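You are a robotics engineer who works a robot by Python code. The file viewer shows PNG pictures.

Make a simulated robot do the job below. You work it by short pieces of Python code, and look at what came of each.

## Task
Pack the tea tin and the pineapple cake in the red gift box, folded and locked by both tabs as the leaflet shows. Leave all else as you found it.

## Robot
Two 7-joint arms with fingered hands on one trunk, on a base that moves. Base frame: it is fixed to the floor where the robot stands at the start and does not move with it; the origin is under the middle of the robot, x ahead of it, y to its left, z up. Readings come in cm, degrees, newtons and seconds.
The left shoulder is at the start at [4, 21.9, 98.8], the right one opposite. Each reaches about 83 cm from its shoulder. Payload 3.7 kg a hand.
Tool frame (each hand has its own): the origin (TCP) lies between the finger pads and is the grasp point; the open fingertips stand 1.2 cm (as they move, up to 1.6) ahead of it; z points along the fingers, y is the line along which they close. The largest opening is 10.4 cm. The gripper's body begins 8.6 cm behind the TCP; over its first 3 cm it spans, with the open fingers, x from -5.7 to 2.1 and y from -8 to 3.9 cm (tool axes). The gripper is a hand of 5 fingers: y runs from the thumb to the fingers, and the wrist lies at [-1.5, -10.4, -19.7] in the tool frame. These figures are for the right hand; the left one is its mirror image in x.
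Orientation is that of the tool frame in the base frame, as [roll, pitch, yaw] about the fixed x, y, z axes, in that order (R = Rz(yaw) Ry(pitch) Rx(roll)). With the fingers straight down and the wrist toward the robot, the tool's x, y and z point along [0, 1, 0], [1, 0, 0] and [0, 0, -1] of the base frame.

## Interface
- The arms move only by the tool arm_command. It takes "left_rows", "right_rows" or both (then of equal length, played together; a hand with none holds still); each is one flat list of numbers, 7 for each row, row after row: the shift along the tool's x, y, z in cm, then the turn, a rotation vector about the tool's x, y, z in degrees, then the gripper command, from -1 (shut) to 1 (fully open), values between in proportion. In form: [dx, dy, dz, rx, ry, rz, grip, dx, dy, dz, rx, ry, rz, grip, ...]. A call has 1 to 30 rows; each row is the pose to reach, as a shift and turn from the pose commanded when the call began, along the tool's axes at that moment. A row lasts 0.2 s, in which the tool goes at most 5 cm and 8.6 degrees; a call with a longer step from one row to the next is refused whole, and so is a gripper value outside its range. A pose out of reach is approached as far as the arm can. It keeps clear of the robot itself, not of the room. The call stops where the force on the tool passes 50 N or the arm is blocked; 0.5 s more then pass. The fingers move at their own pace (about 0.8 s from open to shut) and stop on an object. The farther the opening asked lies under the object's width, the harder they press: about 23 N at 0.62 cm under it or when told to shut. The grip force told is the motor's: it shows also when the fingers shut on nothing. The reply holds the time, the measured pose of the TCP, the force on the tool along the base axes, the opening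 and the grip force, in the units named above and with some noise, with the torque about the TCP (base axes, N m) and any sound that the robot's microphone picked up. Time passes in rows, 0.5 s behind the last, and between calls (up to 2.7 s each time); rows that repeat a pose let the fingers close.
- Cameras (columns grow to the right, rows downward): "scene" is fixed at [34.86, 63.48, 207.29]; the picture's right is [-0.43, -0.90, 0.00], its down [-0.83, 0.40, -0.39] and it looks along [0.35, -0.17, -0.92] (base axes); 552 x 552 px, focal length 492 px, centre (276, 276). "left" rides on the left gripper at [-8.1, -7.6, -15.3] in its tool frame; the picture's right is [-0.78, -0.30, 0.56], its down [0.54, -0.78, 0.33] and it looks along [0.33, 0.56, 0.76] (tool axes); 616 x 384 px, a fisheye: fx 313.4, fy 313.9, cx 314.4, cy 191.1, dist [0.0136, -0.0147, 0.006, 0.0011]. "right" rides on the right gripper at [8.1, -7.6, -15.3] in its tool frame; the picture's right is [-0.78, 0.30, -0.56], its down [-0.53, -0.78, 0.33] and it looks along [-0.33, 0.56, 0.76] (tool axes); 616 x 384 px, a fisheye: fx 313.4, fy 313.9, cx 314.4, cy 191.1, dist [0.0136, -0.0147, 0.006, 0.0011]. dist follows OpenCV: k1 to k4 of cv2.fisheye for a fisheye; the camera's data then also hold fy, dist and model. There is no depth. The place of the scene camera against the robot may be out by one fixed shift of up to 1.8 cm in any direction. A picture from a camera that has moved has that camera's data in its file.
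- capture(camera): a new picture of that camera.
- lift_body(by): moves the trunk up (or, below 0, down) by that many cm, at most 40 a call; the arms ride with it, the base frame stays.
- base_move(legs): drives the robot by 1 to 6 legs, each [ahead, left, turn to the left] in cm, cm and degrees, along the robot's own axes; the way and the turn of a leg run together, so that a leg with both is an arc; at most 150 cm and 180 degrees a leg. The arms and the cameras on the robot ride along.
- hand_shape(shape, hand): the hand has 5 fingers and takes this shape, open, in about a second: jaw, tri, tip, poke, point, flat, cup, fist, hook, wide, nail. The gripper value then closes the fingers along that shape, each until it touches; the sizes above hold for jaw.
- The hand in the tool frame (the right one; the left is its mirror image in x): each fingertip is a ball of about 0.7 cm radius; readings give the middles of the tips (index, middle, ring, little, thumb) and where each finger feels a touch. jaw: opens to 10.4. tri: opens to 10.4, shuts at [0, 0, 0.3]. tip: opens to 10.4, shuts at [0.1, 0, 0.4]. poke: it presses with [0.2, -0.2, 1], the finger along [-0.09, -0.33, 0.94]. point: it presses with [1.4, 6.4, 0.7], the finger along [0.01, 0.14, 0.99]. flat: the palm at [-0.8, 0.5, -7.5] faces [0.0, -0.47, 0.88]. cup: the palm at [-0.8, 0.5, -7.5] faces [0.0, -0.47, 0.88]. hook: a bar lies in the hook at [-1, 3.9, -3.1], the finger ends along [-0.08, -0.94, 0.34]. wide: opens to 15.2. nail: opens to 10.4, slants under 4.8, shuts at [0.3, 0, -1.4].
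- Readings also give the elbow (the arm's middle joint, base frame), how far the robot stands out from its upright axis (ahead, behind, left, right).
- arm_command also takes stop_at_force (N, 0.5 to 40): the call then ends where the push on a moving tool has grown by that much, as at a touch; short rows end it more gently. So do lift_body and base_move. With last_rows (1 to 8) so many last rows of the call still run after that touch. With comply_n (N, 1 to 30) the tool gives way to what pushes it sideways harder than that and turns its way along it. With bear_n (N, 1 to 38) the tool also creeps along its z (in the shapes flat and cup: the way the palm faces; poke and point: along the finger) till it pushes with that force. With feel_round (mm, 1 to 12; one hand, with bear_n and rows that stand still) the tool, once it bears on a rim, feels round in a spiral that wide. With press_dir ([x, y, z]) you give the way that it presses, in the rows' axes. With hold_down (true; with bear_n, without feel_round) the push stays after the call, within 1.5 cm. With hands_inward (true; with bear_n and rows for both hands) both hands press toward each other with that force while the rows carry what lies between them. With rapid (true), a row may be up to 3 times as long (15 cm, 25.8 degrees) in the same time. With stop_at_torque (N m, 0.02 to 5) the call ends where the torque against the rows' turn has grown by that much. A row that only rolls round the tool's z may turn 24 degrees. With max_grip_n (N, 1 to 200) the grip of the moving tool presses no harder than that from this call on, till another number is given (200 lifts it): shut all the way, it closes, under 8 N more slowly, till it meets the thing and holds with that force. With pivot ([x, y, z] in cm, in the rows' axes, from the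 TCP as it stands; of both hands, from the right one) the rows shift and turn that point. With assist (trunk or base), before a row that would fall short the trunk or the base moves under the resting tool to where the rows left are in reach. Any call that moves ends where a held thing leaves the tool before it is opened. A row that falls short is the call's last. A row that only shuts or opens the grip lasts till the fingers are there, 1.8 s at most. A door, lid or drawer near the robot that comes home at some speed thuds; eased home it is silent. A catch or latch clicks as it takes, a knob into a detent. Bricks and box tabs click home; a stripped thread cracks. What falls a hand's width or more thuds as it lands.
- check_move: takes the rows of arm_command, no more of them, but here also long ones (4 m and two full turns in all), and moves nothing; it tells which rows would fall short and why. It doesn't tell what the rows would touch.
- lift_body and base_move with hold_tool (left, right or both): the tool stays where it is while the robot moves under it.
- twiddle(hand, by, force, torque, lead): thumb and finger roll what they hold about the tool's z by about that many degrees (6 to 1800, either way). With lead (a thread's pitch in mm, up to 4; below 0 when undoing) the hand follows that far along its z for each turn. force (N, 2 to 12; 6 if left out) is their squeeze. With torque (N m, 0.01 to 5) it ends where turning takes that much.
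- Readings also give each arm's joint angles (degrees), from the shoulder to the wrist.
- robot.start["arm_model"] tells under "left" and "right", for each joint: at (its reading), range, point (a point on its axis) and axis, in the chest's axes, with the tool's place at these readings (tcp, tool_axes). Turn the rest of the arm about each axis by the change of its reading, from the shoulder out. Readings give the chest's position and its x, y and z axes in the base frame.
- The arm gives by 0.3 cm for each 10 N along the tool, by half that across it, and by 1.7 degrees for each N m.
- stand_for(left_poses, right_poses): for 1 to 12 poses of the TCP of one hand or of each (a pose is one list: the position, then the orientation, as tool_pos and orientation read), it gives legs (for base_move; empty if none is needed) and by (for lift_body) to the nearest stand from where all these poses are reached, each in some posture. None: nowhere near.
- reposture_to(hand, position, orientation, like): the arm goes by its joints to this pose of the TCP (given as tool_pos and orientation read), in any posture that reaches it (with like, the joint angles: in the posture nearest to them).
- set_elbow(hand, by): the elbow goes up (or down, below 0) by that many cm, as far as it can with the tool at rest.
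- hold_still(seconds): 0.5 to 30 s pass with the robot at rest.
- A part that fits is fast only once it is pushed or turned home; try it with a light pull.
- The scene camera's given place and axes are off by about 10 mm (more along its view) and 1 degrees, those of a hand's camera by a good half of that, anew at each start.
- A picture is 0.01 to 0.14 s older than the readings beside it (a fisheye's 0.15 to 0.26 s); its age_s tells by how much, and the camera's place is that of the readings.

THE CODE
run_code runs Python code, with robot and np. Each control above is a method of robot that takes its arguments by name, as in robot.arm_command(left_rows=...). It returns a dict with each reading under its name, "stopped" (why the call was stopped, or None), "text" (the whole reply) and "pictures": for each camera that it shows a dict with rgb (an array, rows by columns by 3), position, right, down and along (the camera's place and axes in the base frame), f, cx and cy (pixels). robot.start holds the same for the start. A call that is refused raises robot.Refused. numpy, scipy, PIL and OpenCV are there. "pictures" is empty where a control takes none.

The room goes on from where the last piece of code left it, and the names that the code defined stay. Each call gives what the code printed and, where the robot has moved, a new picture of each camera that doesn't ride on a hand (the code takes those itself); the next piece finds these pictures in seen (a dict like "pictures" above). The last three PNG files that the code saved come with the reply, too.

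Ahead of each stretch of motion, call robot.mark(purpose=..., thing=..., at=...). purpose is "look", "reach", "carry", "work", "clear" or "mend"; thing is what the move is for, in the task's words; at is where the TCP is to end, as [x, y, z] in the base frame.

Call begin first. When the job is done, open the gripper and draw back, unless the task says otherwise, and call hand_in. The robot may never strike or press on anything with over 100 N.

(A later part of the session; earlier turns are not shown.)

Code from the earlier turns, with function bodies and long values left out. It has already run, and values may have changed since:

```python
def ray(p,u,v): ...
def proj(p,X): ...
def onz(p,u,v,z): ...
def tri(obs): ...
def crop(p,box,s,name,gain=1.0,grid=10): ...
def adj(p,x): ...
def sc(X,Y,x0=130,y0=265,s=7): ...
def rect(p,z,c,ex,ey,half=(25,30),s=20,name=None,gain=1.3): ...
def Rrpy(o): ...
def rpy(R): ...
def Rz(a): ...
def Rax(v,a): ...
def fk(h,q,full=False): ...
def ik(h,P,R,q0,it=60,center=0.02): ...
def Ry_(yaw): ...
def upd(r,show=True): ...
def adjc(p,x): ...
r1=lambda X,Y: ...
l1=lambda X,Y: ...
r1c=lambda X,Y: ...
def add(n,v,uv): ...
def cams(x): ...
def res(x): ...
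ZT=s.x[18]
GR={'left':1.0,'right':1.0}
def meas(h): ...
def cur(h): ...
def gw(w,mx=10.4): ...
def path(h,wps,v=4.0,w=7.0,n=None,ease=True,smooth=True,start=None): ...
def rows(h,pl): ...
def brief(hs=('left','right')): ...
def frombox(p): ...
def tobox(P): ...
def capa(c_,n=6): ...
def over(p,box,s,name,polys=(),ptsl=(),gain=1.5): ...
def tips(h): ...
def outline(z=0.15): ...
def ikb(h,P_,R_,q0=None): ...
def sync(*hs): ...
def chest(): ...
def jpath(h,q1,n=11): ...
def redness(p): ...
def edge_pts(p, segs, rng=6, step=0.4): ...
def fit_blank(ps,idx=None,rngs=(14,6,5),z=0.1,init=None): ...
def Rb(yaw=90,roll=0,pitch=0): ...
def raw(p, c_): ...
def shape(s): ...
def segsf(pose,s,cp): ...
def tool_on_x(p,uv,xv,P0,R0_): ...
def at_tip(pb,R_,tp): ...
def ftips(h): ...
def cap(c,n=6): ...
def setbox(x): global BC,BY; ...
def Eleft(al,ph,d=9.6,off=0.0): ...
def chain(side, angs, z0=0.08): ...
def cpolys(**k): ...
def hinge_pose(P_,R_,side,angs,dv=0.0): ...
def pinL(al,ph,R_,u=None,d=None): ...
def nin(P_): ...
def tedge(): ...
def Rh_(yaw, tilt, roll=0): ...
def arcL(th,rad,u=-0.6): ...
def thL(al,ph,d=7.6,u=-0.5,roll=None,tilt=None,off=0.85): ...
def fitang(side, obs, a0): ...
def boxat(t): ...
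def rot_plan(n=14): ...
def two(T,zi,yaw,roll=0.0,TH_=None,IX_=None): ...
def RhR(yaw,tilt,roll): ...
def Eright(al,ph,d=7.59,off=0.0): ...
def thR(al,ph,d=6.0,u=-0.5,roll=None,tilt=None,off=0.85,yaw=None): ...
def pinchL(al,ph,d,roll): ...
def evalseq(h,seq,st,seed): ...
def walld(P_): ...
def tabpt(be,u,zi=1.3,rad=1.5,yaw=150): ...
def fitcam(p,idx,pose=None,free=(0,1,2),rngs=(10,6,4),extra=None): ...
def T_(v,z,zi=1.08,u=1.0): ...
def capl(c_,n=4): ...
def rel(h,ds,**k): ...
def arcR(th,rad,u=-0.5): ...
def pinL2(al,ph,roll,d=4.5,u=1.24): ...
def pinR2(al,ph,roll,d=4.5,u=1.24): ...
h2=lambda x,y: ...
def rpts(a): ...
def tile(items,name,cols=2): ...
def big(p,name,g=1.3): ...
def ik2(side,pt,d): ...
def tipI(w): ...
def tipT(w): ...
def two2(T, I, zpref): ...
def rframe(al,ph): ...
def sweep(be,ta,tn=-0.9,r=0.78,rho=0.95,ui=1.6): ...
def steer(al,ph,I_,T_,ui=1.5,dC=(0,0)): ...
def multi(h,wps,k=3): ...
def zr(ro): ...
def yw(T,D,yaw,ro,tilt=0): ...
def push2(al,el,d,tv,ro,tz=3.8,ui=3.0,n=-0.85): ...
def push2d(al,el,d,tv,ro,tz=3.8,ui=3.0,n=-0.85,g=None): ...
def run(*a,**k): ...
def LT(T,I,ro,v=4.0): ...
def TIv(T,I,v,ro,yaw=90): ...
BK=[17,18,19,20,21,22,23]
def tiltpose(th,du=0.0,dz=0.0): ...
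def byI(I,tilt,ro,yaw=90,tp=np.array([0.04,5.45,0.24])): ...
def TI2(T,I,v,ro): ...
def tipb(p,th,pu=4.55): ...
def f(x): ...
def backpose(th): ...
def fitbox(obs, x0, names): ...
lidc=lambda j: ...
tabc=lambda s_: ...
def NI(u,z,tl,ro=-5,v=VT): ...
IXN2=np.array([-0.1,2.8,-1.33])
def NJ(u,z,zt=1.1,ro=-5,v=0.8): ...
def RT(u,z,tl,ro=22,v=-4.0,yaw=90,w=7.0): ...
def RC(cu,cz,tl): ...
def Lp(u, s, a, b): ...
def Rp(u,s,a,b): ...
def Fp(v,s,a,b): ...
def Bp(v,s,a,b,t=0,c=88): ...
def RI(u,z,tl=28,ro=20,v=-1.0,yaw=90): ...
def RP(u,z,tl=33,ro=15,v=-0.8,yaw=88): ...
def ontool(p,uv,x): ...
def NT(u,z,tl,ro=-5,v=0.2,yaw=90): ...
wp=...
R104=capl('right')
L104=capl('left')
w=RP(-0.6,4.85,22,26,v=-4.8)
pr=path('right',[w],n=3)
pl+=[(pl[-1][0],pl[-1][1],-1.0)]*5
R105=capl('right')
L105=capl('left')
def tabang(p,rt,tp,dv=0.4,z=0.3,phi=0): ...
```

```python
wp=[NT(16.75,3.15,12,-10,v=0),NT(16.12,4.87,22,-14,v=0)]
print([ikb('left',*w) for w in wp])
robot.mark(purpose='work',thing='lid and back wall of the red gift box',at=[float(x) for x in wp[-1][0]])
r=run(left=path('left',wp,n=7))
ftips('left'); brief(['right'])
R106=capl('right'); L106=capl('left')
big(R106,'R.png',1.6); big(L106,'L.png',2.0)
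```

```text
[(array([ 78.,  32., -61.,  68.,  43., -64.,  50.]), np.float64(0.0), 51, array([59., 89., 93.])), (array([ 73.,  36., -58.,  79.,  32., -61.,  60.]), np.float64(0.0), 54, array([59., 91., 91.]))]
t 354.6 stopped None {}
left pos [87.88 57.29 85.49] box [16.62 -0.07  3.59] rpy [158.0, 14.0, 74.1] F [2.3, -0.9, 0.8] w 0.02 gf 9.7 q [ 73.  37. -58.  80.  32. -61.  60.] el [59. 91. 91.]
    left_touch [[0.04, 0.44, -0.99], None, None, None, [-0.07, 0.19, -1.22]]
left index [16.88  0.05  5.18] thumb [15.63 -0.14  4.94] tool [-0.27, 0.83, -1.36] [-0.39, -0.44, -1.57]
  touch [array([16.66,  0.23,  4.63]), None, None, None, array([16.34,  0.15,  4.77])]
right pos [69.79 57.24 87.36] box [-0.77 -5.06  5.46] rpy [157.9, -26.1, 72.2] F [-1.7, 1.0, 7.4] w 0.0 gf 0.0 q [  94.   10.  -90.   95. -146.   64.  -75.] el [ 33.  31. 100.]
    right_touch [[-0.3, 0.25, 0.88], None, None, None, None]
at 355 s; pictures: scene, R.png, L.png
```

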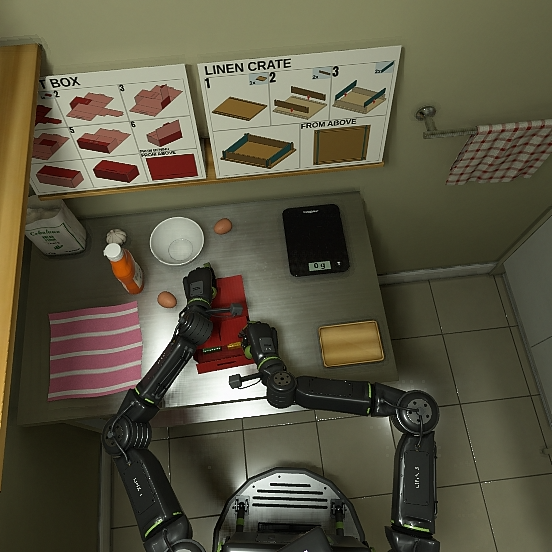

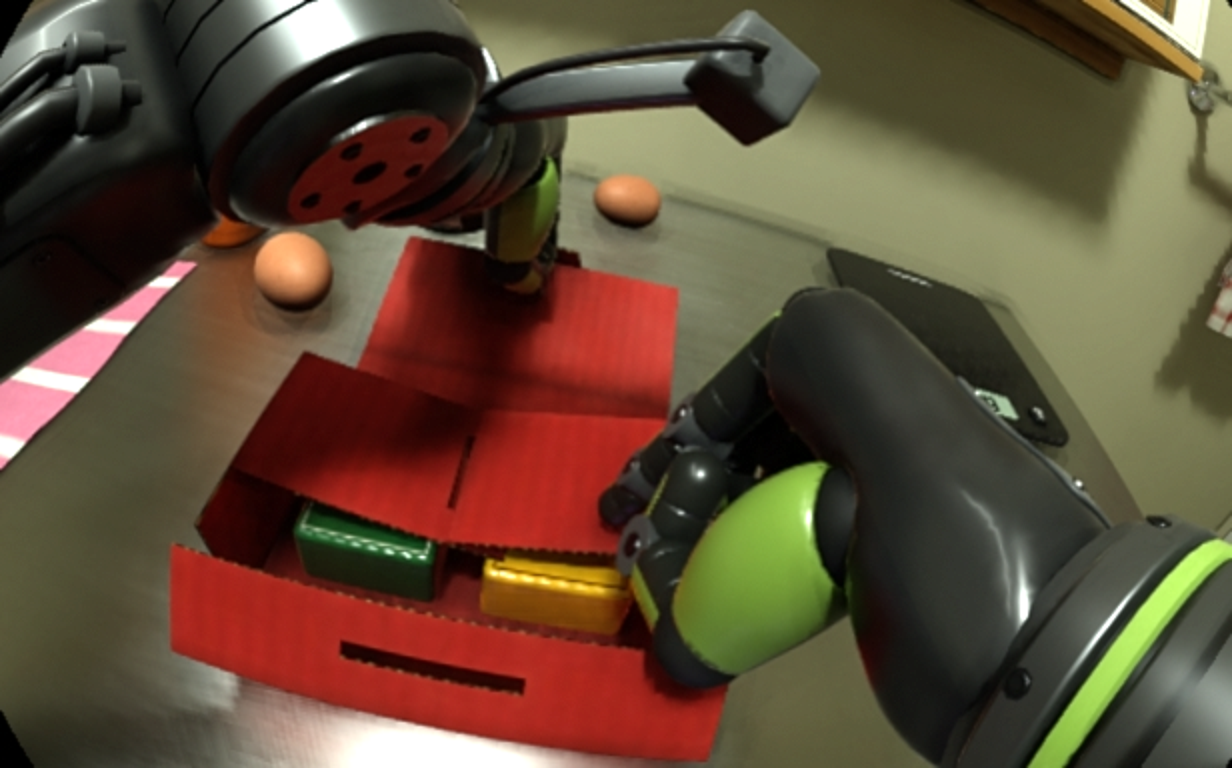

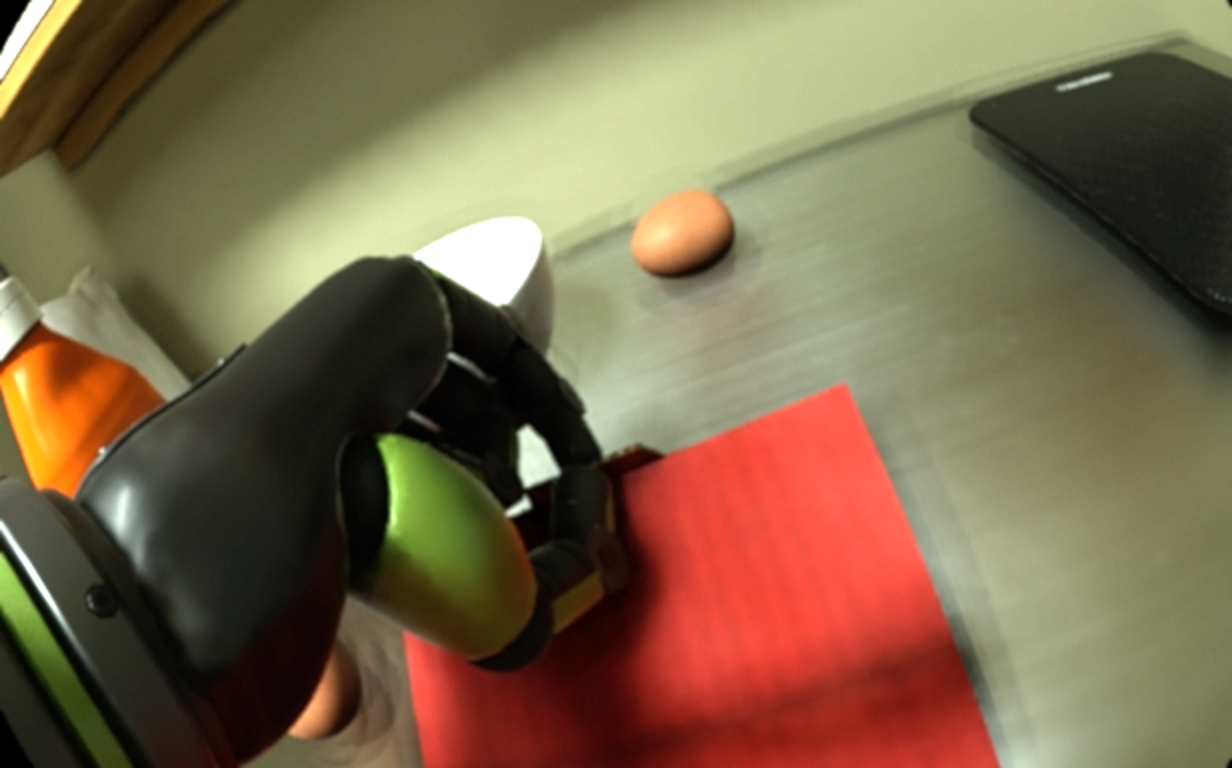

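```python
obs=[(R106,lambda d:Lp(-1.97,0,d['aL'],105.6),h2(232,463)),(R106,lambda d:Lp(4.45,0,d['aL'],105.6),h2(303,351)),(R106,lambda d:Lp(-4.45,0,d['aL'],105.6),h2(195,524)),
(R106,lambda d:Bp(7.56,7.35,d['a'],d['b']),h2(410,237)),(R106,lambda d:Bp(-7.56,7.35,d['a'],d['b']),h2(677,288)),(L106,lambda d:Bp(-7.56,7.35,d['a'],d['b']),h2(847,383)),(L106,lambda d:Bp(-7.56,0,d['a'],d['b']),h2(950,632)),
(R106,lambda d:Bp(-2.19,7.35,d['a'],d['b']),h2(581,268)),(L106,lambda d:Bp(-2.19,7.35,d['a'],d['b']),h2(664,455)),(R106,lambda d:Bp(-1.79,7.35,d['a'],d['b'],1.24,d['c']),h2(578,253)),(L106,lambda d:Bp(-1.79,7.35,d['a'],d['b'],1.24,d['c']),h2(639,445)),
(R106,lambda d:Fp(7.56,0,d['fa'],d['fb']),h2(171,647)),(R106,lambda d:Fp(7.56,3.18,d['fa'],d['fb']),h2(172,545)),(R106,lambda d:Fp(-7.56,0,d['fa'],d['fb']),h2(708,759))]
xx=fitbox(obs,[82,12,8,90,45,84],['aL','a','b','c','fa','fb'])
tile([(L106,(280,200,350,250),12,4.0),(R106,(250,105,320,155),12,3.0)],'T.png')
```

```text
box [ 71.88  61.76 -15.13] {'aL': np.float64(81.3), 'a': np.float64(18.8), 'b': np.float64(-1.7), 'c': np.float64(97.0), 'fa': np.float64(44.2), 'fb': np.float64(81.1)} res [-1.3  1.3  1.   0.4  0.2 -0.7  1.3  0.9  1.3  1.9 -2.8 -0.9  0.9  0.7  1.7  1.8 -0.4 -0.6  1.1  1.4 -1.7 -0.   1.4  0.3 -0.3 -0.6 -0.9  0.1]
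at 355 s; pictures: t.png, T.png
```

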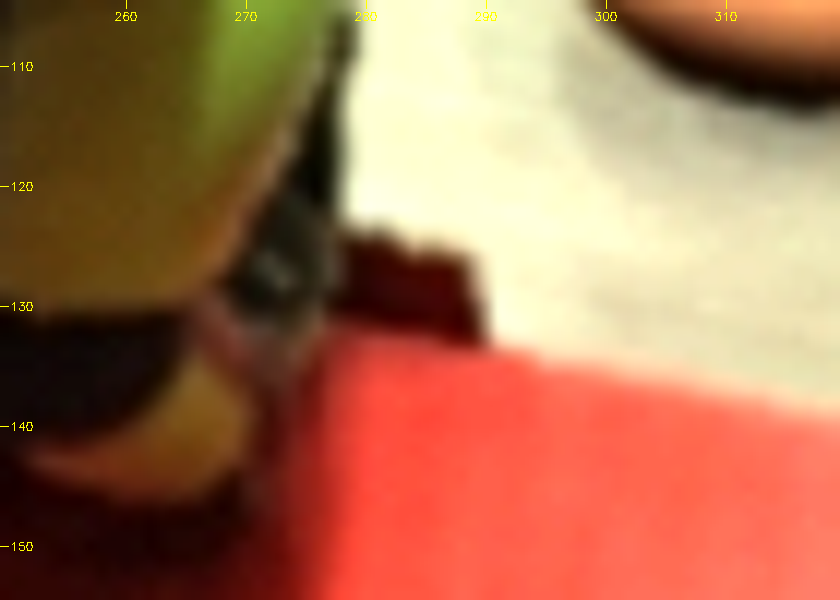

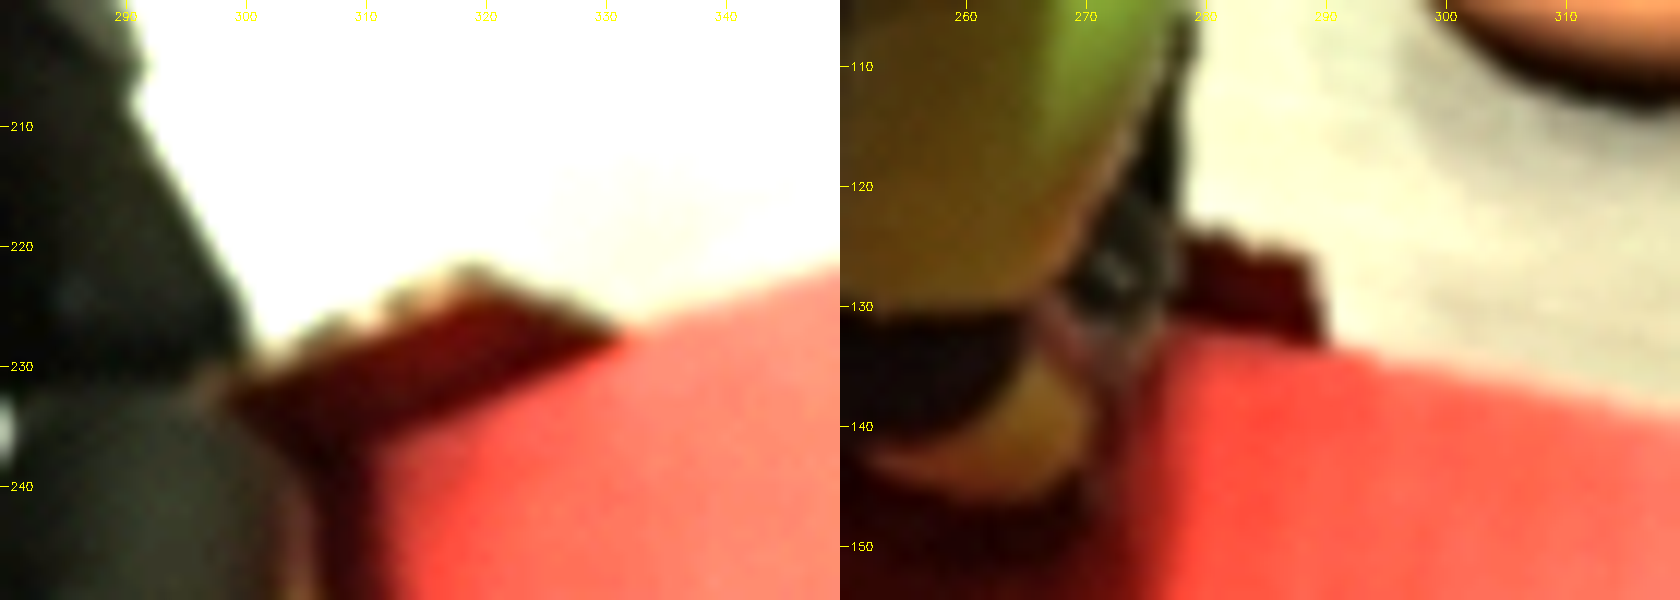

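```python
setbox([71.87,61.8,-15.4])
w1=NT(16.85,3.0,9,-10,v=0)
def NK(u,z,tl,ro=-8,v=0.0,yaw=90): R_=Rh_(yaw,tl,ro); return (at_tip([u,v,z],R_,IXN2),R_)
w2=NK(19.6,2.2,-6); w3=NK(18.9,0.95,-16)
robot.mark(purpose='reach',thing='lid of the red gift box (get under its edge)',at=[float(x) for x in w3[0]])
pl=path('left',[w1],n=4,ease=False)
pl+=[(w1[0],w1[1],gw(4.0))]*2
g0=GR['left']; GR['left']=gw(4.0)
pl+=path('left',[w2,w3],n=6,start=w1); GR['left']=g0
r=run(left=pl)
ftips('left')
R107=capl('right'); L107=capl('left')
tile([(L107,(240,140,440,300),5,3.0),(R107,(180,90,380,250),5,2.0)],'T.png')
```

```text
t 358.3 stopped None {}
left pos [87.35 57.54 82.22] box [16.06  0.    0.32] rpy [-164.5, 8.0, 74.6] F [0.3, -0.6, 0.5] w 4.06 gf 0.0 q [ 94.   7. -57.   6.  60. -75.  12.] el [ 57.  75. 101.]
left index [19.05 -0.07  0.91] thumb [13.74  0.11  2.49] tool [-0.15, 2.73, -1.35] [-0.2, -2.81, -1.46]
at 358 s; pictures: scene, t.png, T.png
```

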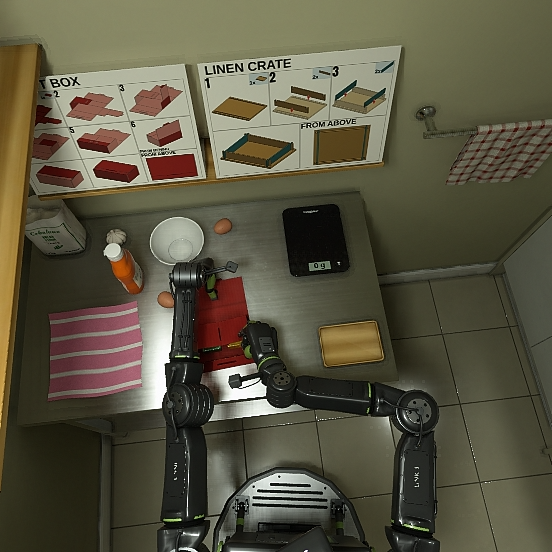

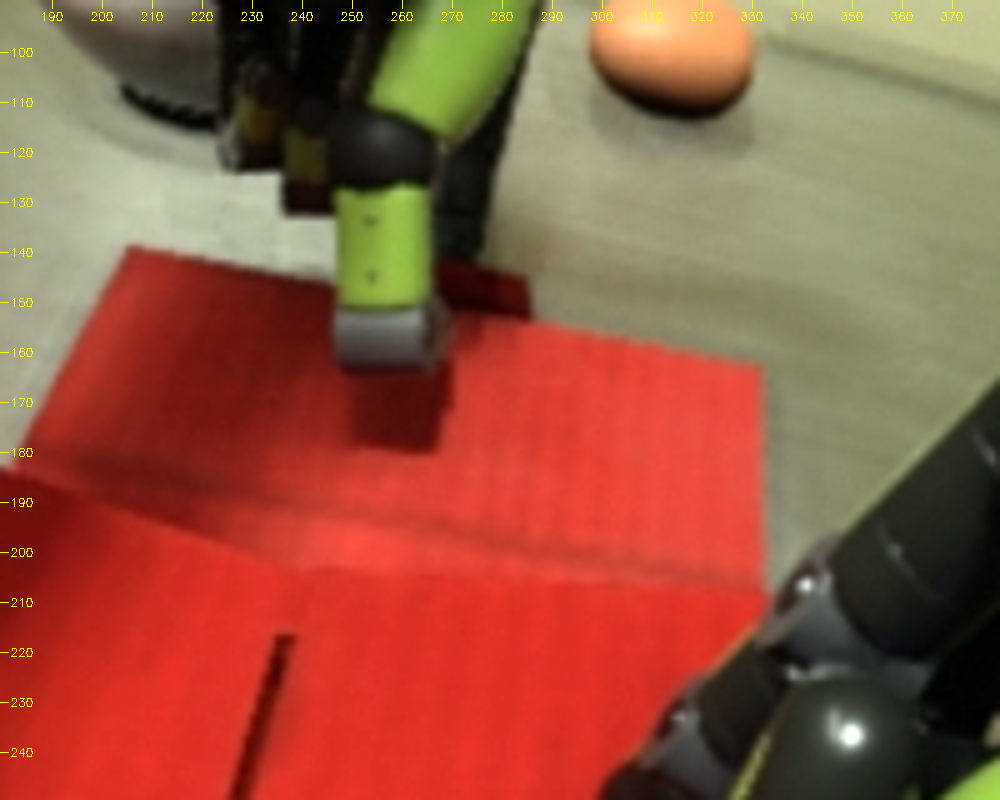

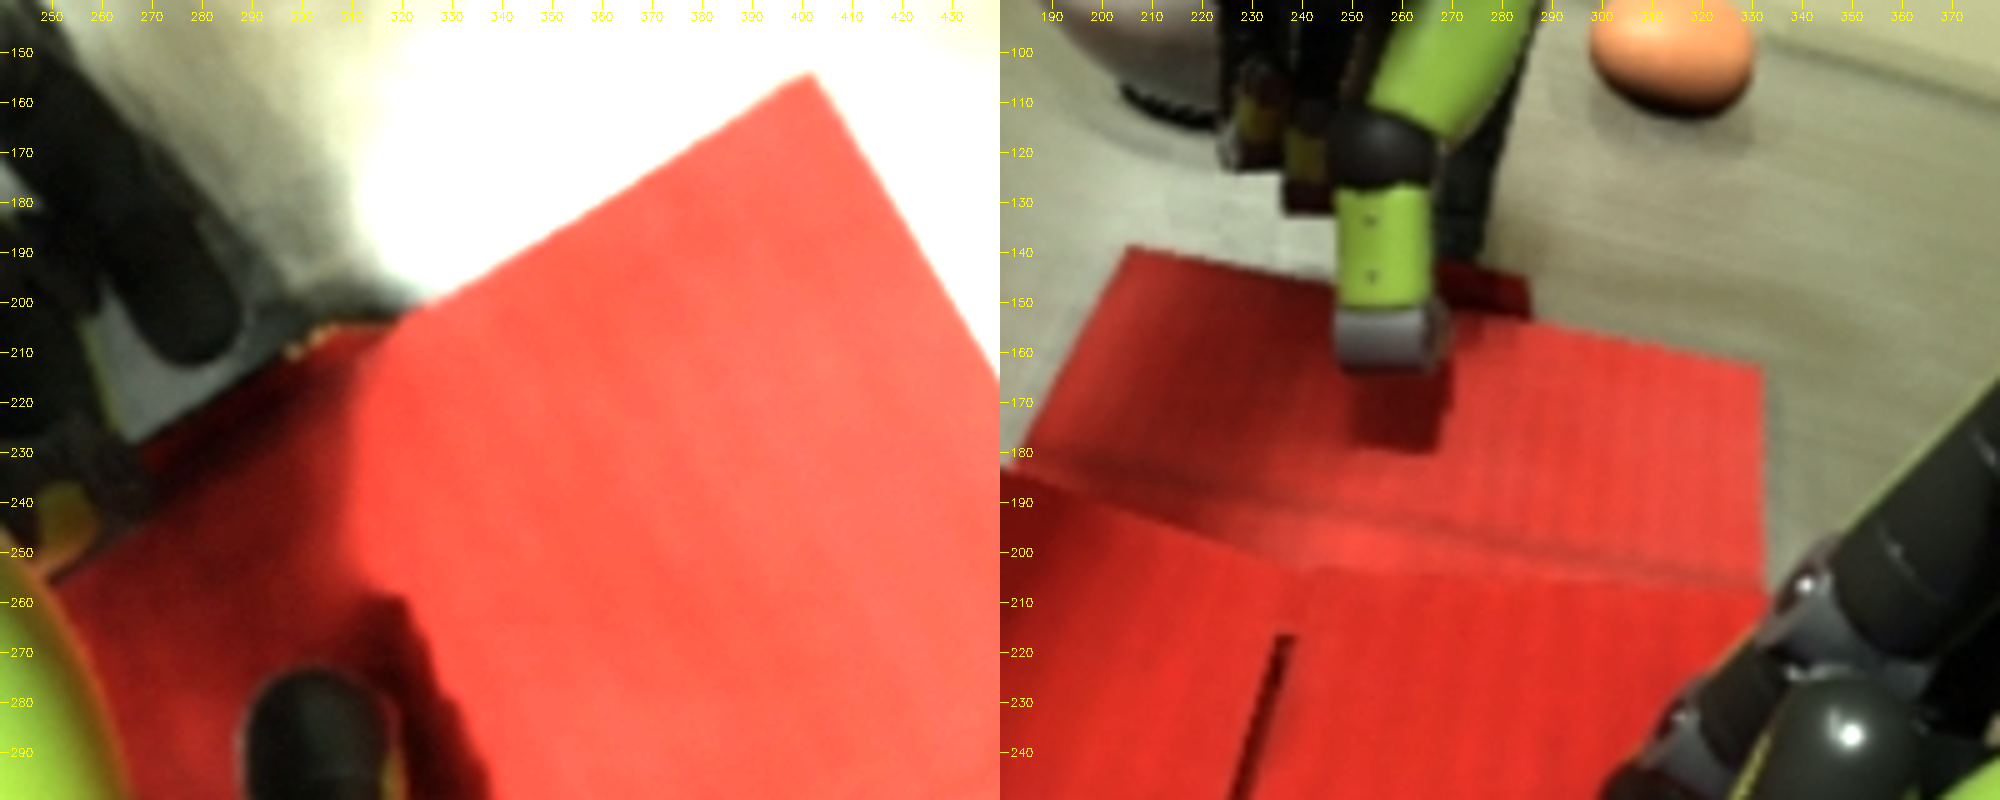

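```python
for nm,a,b in [('corner',(401.5,153.5),(332,162.5)),('tip',(305,204.5),(285,145)),('root',(319.5,203.5),(286,153.5))]:
    X,e=tri([(L107,*a),(R107,*b)]); print(nm,tobox(X),e)
tabang(L107,(319.5,203.5),(305,204.5),z=0.9)
brief(['right'])
```

```text
corner [17.11 -7.33  1.37] [0.04, 0.04]
tip [17.2  -1.62  2.28] [0.06, 0.06]
root [17.19 -2.    1.18] [0.14, 0.14]
root [17.24 -2.08  0.9 ] abs angle 91 res [ 0.7 -0.2]
right pos [69.89 57.16 87.28] box [-0.68 -5.    5.38] rpy [158.1, -26.1, 72.2] F [1.0, 0.6, 6.8] w 0.0 gf 0.1 q [  94.    9.  -90.   95. -146.   64.  -74.] el [ 33.  31. 100.]
    right_touch [[-0.28, 0.41, 1.03], None, None, None, None]
at 358 s; pictures: none, as the robot has not moved
```

```python
wp=[NK(17.65,0.85,-16),NK(17.25,1.55,-16),NK(16.2,3.1,-15),NK(14.85,5.2,-14)]
robot.mark(purpose='work',thing='back wall and lid of the red gift box',at=[float(x) for x in wp[-1][0]])
pl=multi('left',wp,k=3)
r=run(left=pl)
ftips('left')
R108=capl('right'); L108=capl('left')
tile([(L108,(220,140,460,340),4,2.5),(R108,(160,50,400,250),4,1.8)],'T.png')
```

```text
t 361.2 stopped None {}
left pos [83.29 58.81 86.4 ] box [11.8   0.15  4.5 ] rpy [-166.7, 7.9, 74.9] F [4.7, -0.4, 1.2] w 3.93 gf 0.0 q [ 87.  25. -57.  51.  60. -89.  34.] el [59. 84. 97.]
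    left_touch [[-0.06, 2.15, -0.9], None, None, None, None]
left index [14.65  0.08  5.25] thumb [9.4  0.22 6.58] tool [-0.19, 2.6, -1.36] [-0.2, -2.81, -1.46]
  touch [array([14.1 ,  0.16,  4.89]), None, None, None, None]
at 361 s; pictures: scene, t.png, T.png
```

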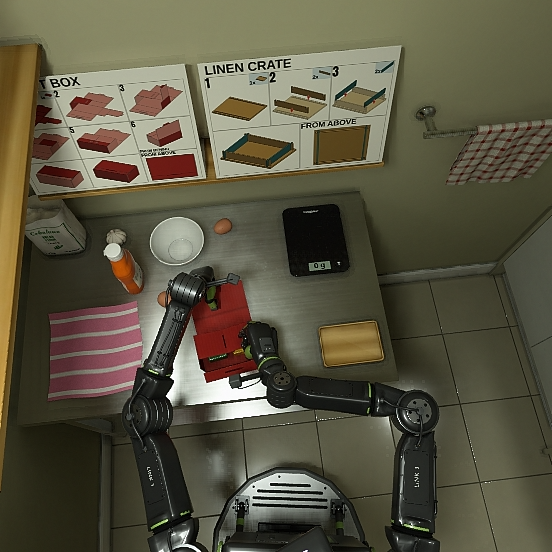

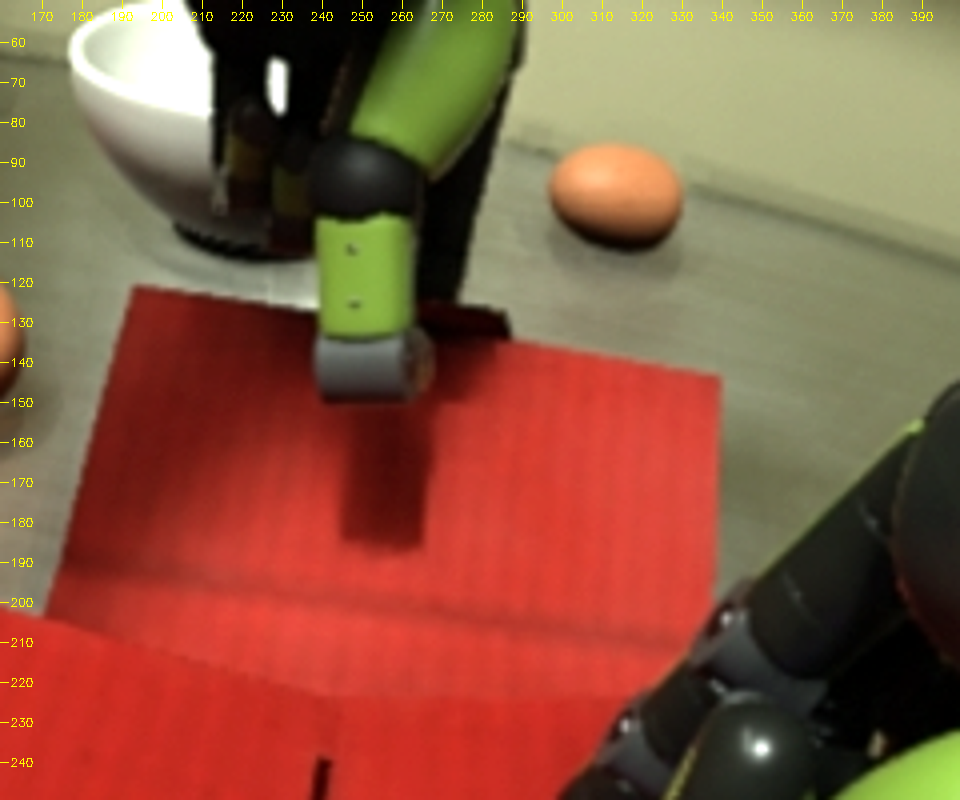

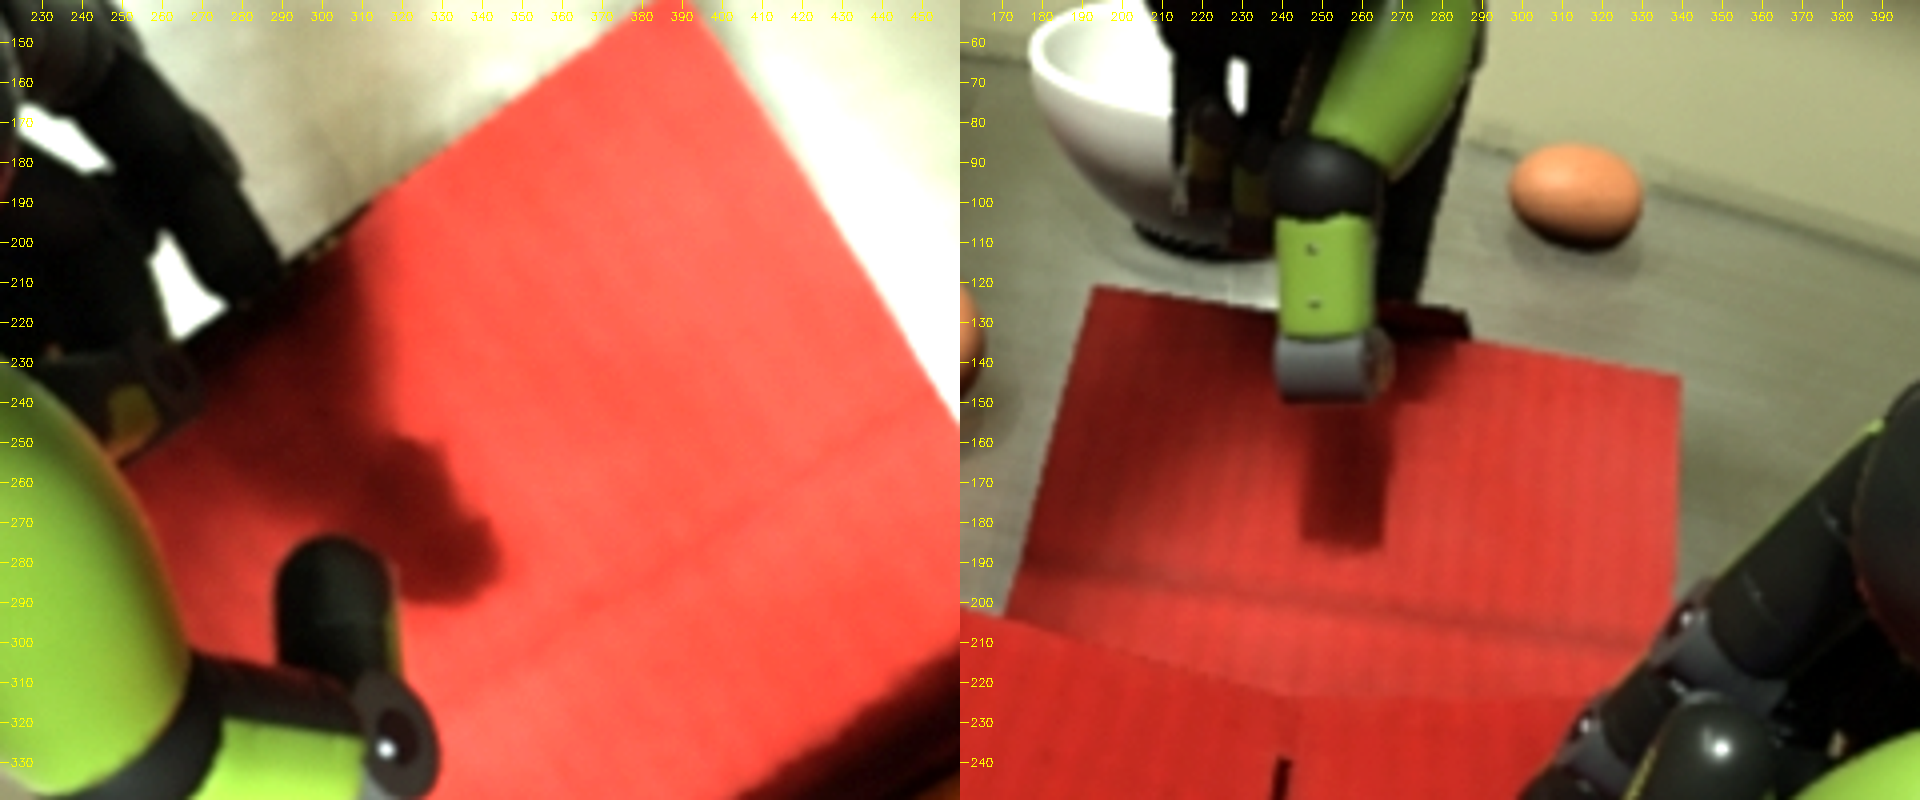

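```python
big(R108,'R.png',1.6); big(L108,'L.png',2.0); brief(['right'])
```

```text
right pos [69.77 57.2  87.23] box [-0.8  -4.99  5.33] rpy [158.0, -26.0, 72.3] F [-2.6, 0.2, 6.9] w 0.0 gf 0.0 q [  94.   10.  -90.   95. -146.   64.  -74.] el [ 33.  31. 100.]
    right_touch [[-0.29, 0.17, 1.04], None, None, None, None]
at 361 s; pictures: R.png, L.png
```

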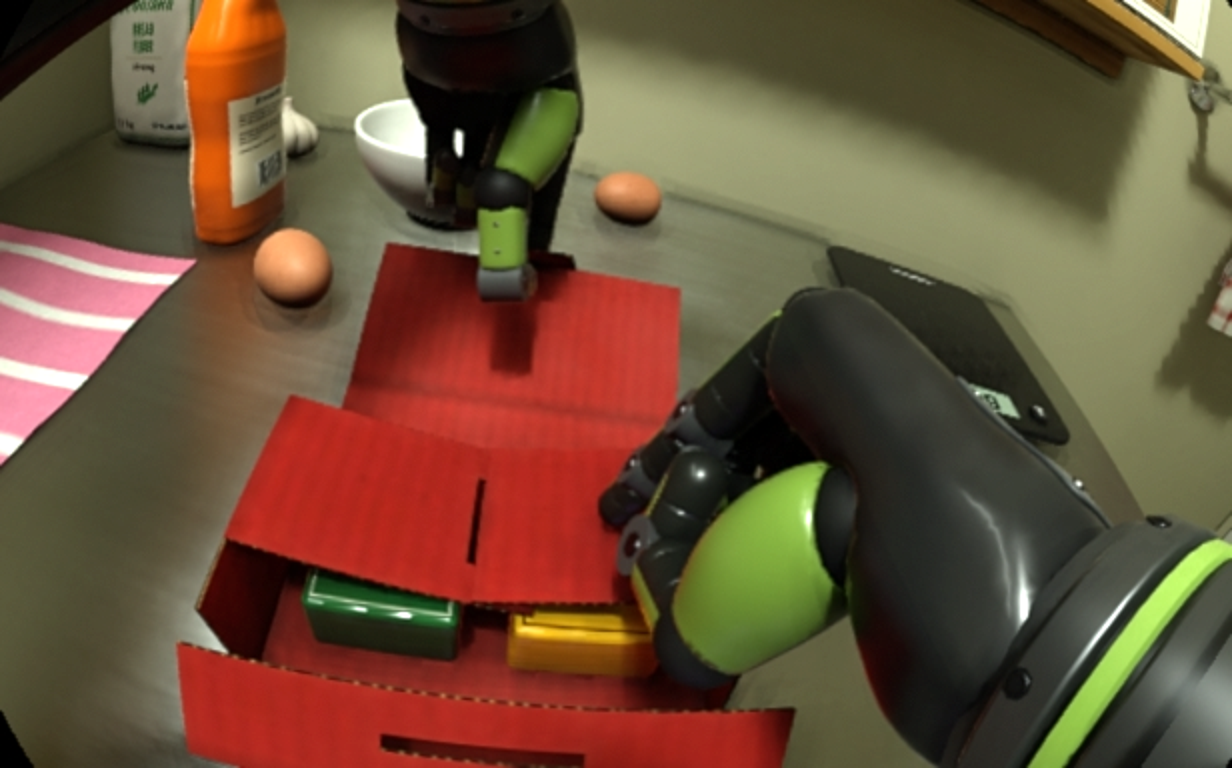

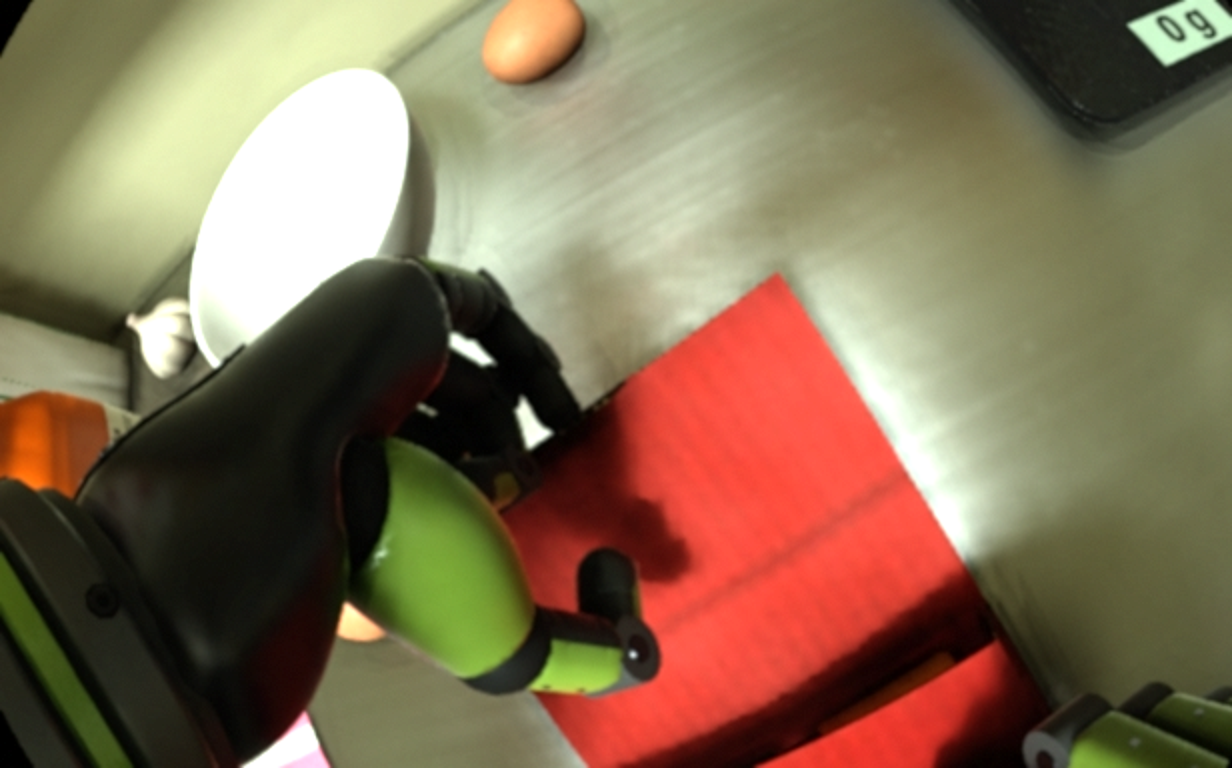

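```python
obs=[(R108,lambda d:Lp(-1.97,0,d['aL'],105.6),h2(227,538)),(R108,lambda d:Lp(4.45,0,d['aL'],105.6),h2(291,395)),(R108,lambda d:Lp(-4.45,0,d['aL'],105.6),h2(196,608)),
(R108,lambda d:Bp(7.56,7.35,d['a'],d['b']),h2(387,242)),(R108,lambda d:Bp(-7.56,7.35,d['a'],d['b']),h2(680,288)),(L108,lambda d:Bp(-7.56,7.35,d['a'],d['b']),h2(779,272)),(L108,lambda d:Bp(-7.56,0,d['a'],d['b']),h2(908,472)),(R108,lambda d:Bp(7.56,0,d['a'],d['b']),h2(351,383)),
(L108,lambda d:Rp(4.45,0,180-d['aL'],91),h2(1000,640)),(R108,lambda d:Bp(-2.19,7.35,d['a'],d['b']),h2(575,269)),(R108,lambda d:Bp(-1.79,7.35,d['a'],d['b'],1.24,d['c']),h2(571,255)),
(R108,lambda d:Fp(7.56,0,d['fa'],d['fb']),h2(187,751)),(R108,lambda d:Fp(7.56,3.18,d['fa'],d['fb']),h2(178,643)),(R108,lambda d:Fp(-7.56,3.18,d['fa'],d['fb']),h2(794,708))]
xx=fitbox(obs,[82,22,0,90,45,84],['aL','a','b','c','fa','fb'])
setbox(xx[:3]); ftips('left'); ftips('right'); print(Bp(0,7.35,xx[4],xx[5]))
```

```text
box [ 69.51  61.31 -10.35] {'aL': np.float64(83.2), 'a': np.float64(13.6), 'b': np.float64(16.8), 'c': np.float64(88.3), 'fa': np.float64(44.2), 'fb': np.float64(87.4)} res [-1.2  0.3  0.6  0.6 -0.2  0.9  0.3  0.1  1.5  0.4 -1.3  1.6 -2.2 -0.2  0.1 -1.8 -0.1 -1.   2.2  0.8  2.1  0.3 -0.2  1.  -0.1 -1.2  0.4  0.5]
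left index [16.84 -0.31  5.25] thumb [11.63  0.3   6.58] tool [-0.19, 2.6, -1.36] [-0.2, -2.81, -1.46]
  touch [array([16.3 , -0.18,  4.89]), None, None, None, None]
right index [ 1.17 -3.71  5.15] thumb [-0.98 -4.8   8.93] tool [0.2, 0.01, 0.33] [0.63, -0.34, -4.12]
  touch [array([ 1.56, -3.94,  4.39]), None, None, None, None]
[16.02  0.    5.03]
at 361 s; pictures: none, as the robot has not moved
```

```python
print(tobox(cur('left')[0]+cur('left')[1]@IXN2))
wp=[NK(16.35,6.7,-11,v=-0.3,yaw=87),NK(15.35,8.25,-7,v=-0.3,yaw=89)]
robot.mark(purpose='work',thing='back wall and lid of the red gift box',at=[float(x) for x in wp[-1][0]])
r=run(left=path('left',wp,n=6))
ftips('left')
R109=capl('right'); L109=capl('left')
big(R109,'R.png',1.6); big(L109,'L.png',2.0)
```

```text
[17.03 -0.4   5.2 ]
t 363.1 stopped None {}
left pos [81.63 58.68 88.98] box [12.4  -0.41  7.08] rpy [-173.5, 7.9, 78.4] F [0.1, 0.1, 0.3] w 4.08 gf 0.1 q [ 86.  29. -57.  67.  55. -91.  47.] el [60. 87. 97.]
    left_touch [[0.15, 2.21, -0.83], None, None, None, None]
left index [15.23 -0.41  8.2 ] thumb [ 9.78 -0.31  8.86] tool [-0.09, 2.68, -1.43] [-0.2, -2.81, -1.46]
  touch [array([14.69, -0.23,  7.63]), None, None, None, None]
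at 363 s; pictures: scene, R.png, L.png
```

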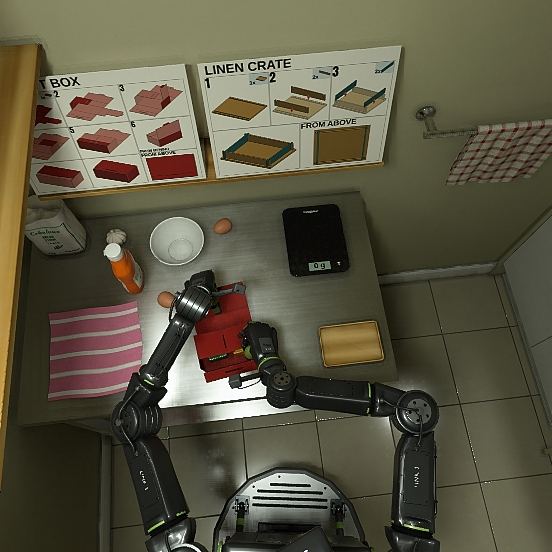

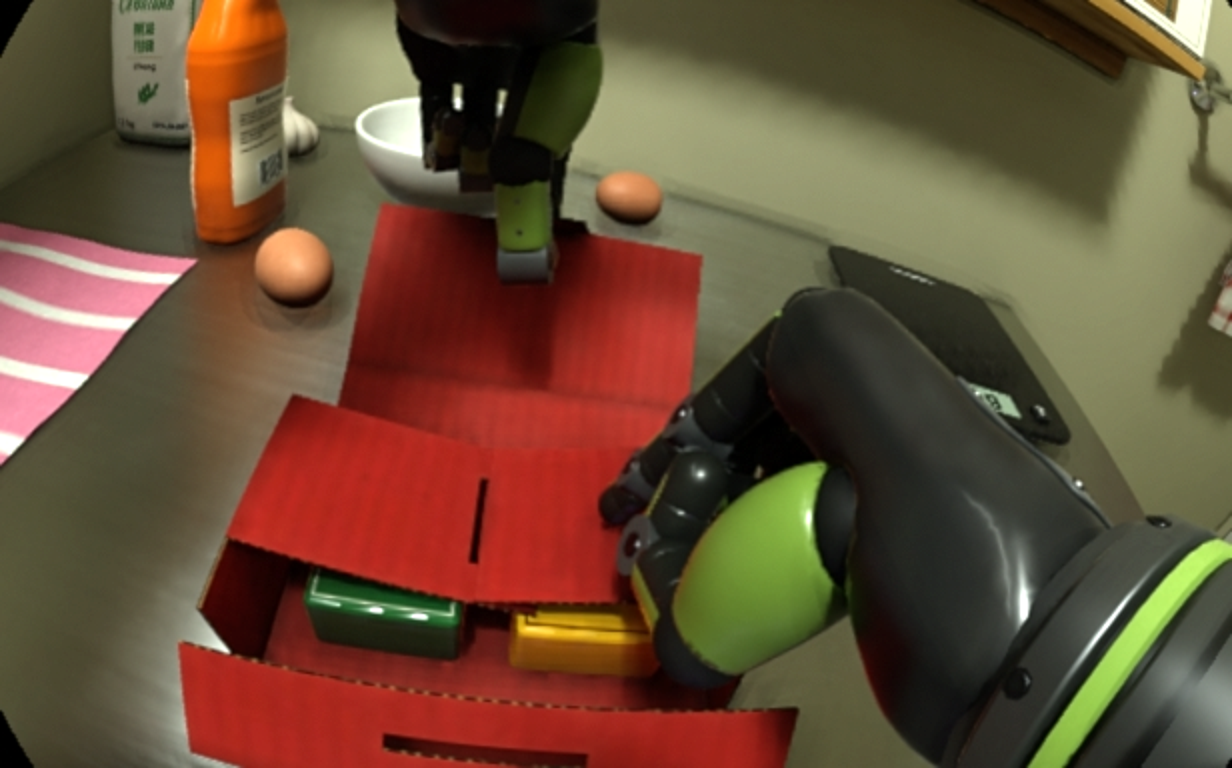

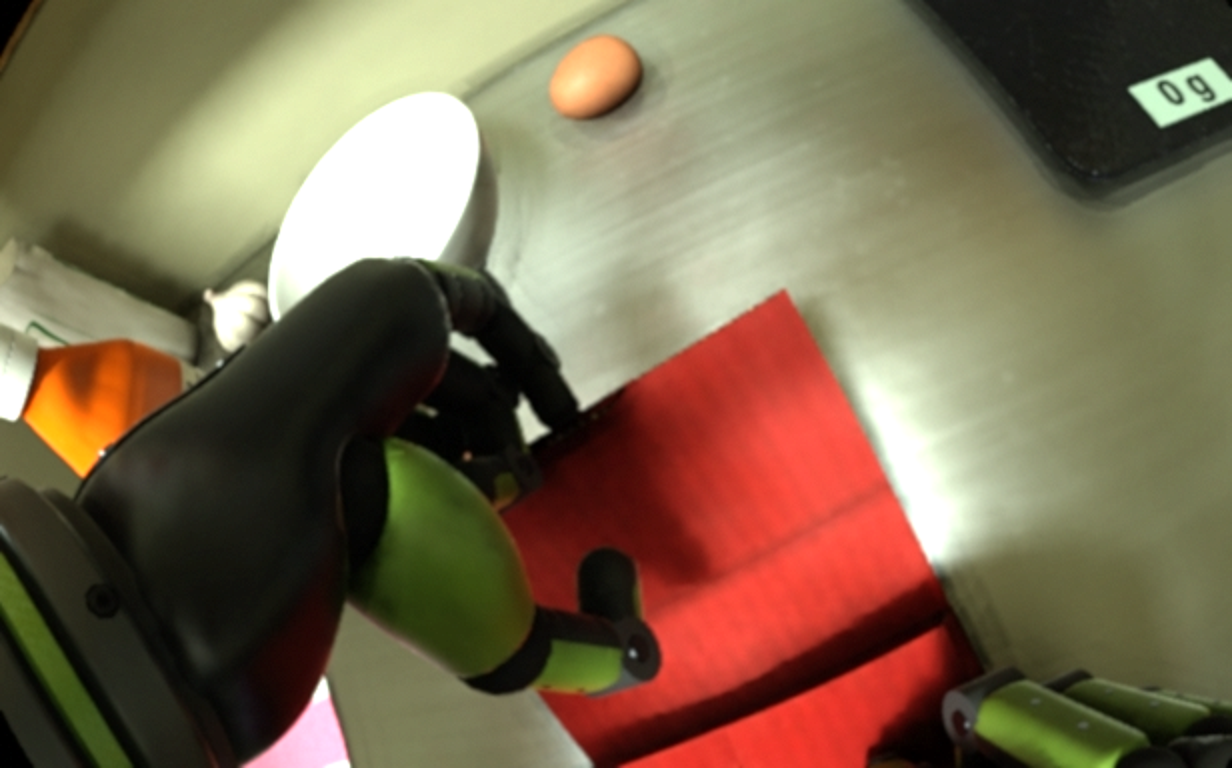

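```python
wp=[NK(16.6,6.4,-10,v=-0.3),NK(17.8,4.6,-14,v=-0.3),NK(18.6,2.9,-17,v=-0.3),NK(18.3,1.6,-18,v=-0.3)]
pl=path('left',wp,n=8)
run(left=pl,check=True)
robot.mark(purpose='reach',thing='lid of the red gift box (get under its edge)',at=[float(x) for x in wp[-1][0]])
r=run(left=pl)
ftips('left')
R110=capl('right'); L110=capl('left')
tile([(L110,(220,120,460,320),4,2.5),(R110,(160,50,400,250),4,1.8)],'T.png')
```

```text
CHECK 8 every row is in reach
left fingertips at the last pose, as now bent (base frame): [[87.3, 57.8, 83.5], [85.6, 59.7, 87.4], [85.9, 61.4, 88.1], [86.2, 62.5, 88.6], [82.2, 58.9, 85.3]]
t 365.1 stopped None {}
left pos [84.33 58.44 83.06] box [15.1  -0.16  1.16] rpy [-162.7, 7.9, 79.4] F [-0.5, 0.8, 0.4] w 4.08 gf 0.1 q [ 87.  20. -57.  40.  58. -87.  33.] el [59. 82. 97.]
left index [18.08 -0.19  1.74] thumb [12.85 -0.04  3.4 ] tool [-0.09, 2.68, -1.43] [-0.2, -2.81, -1.46]
at 365 s; pictures: scene, t.png, T.png
```

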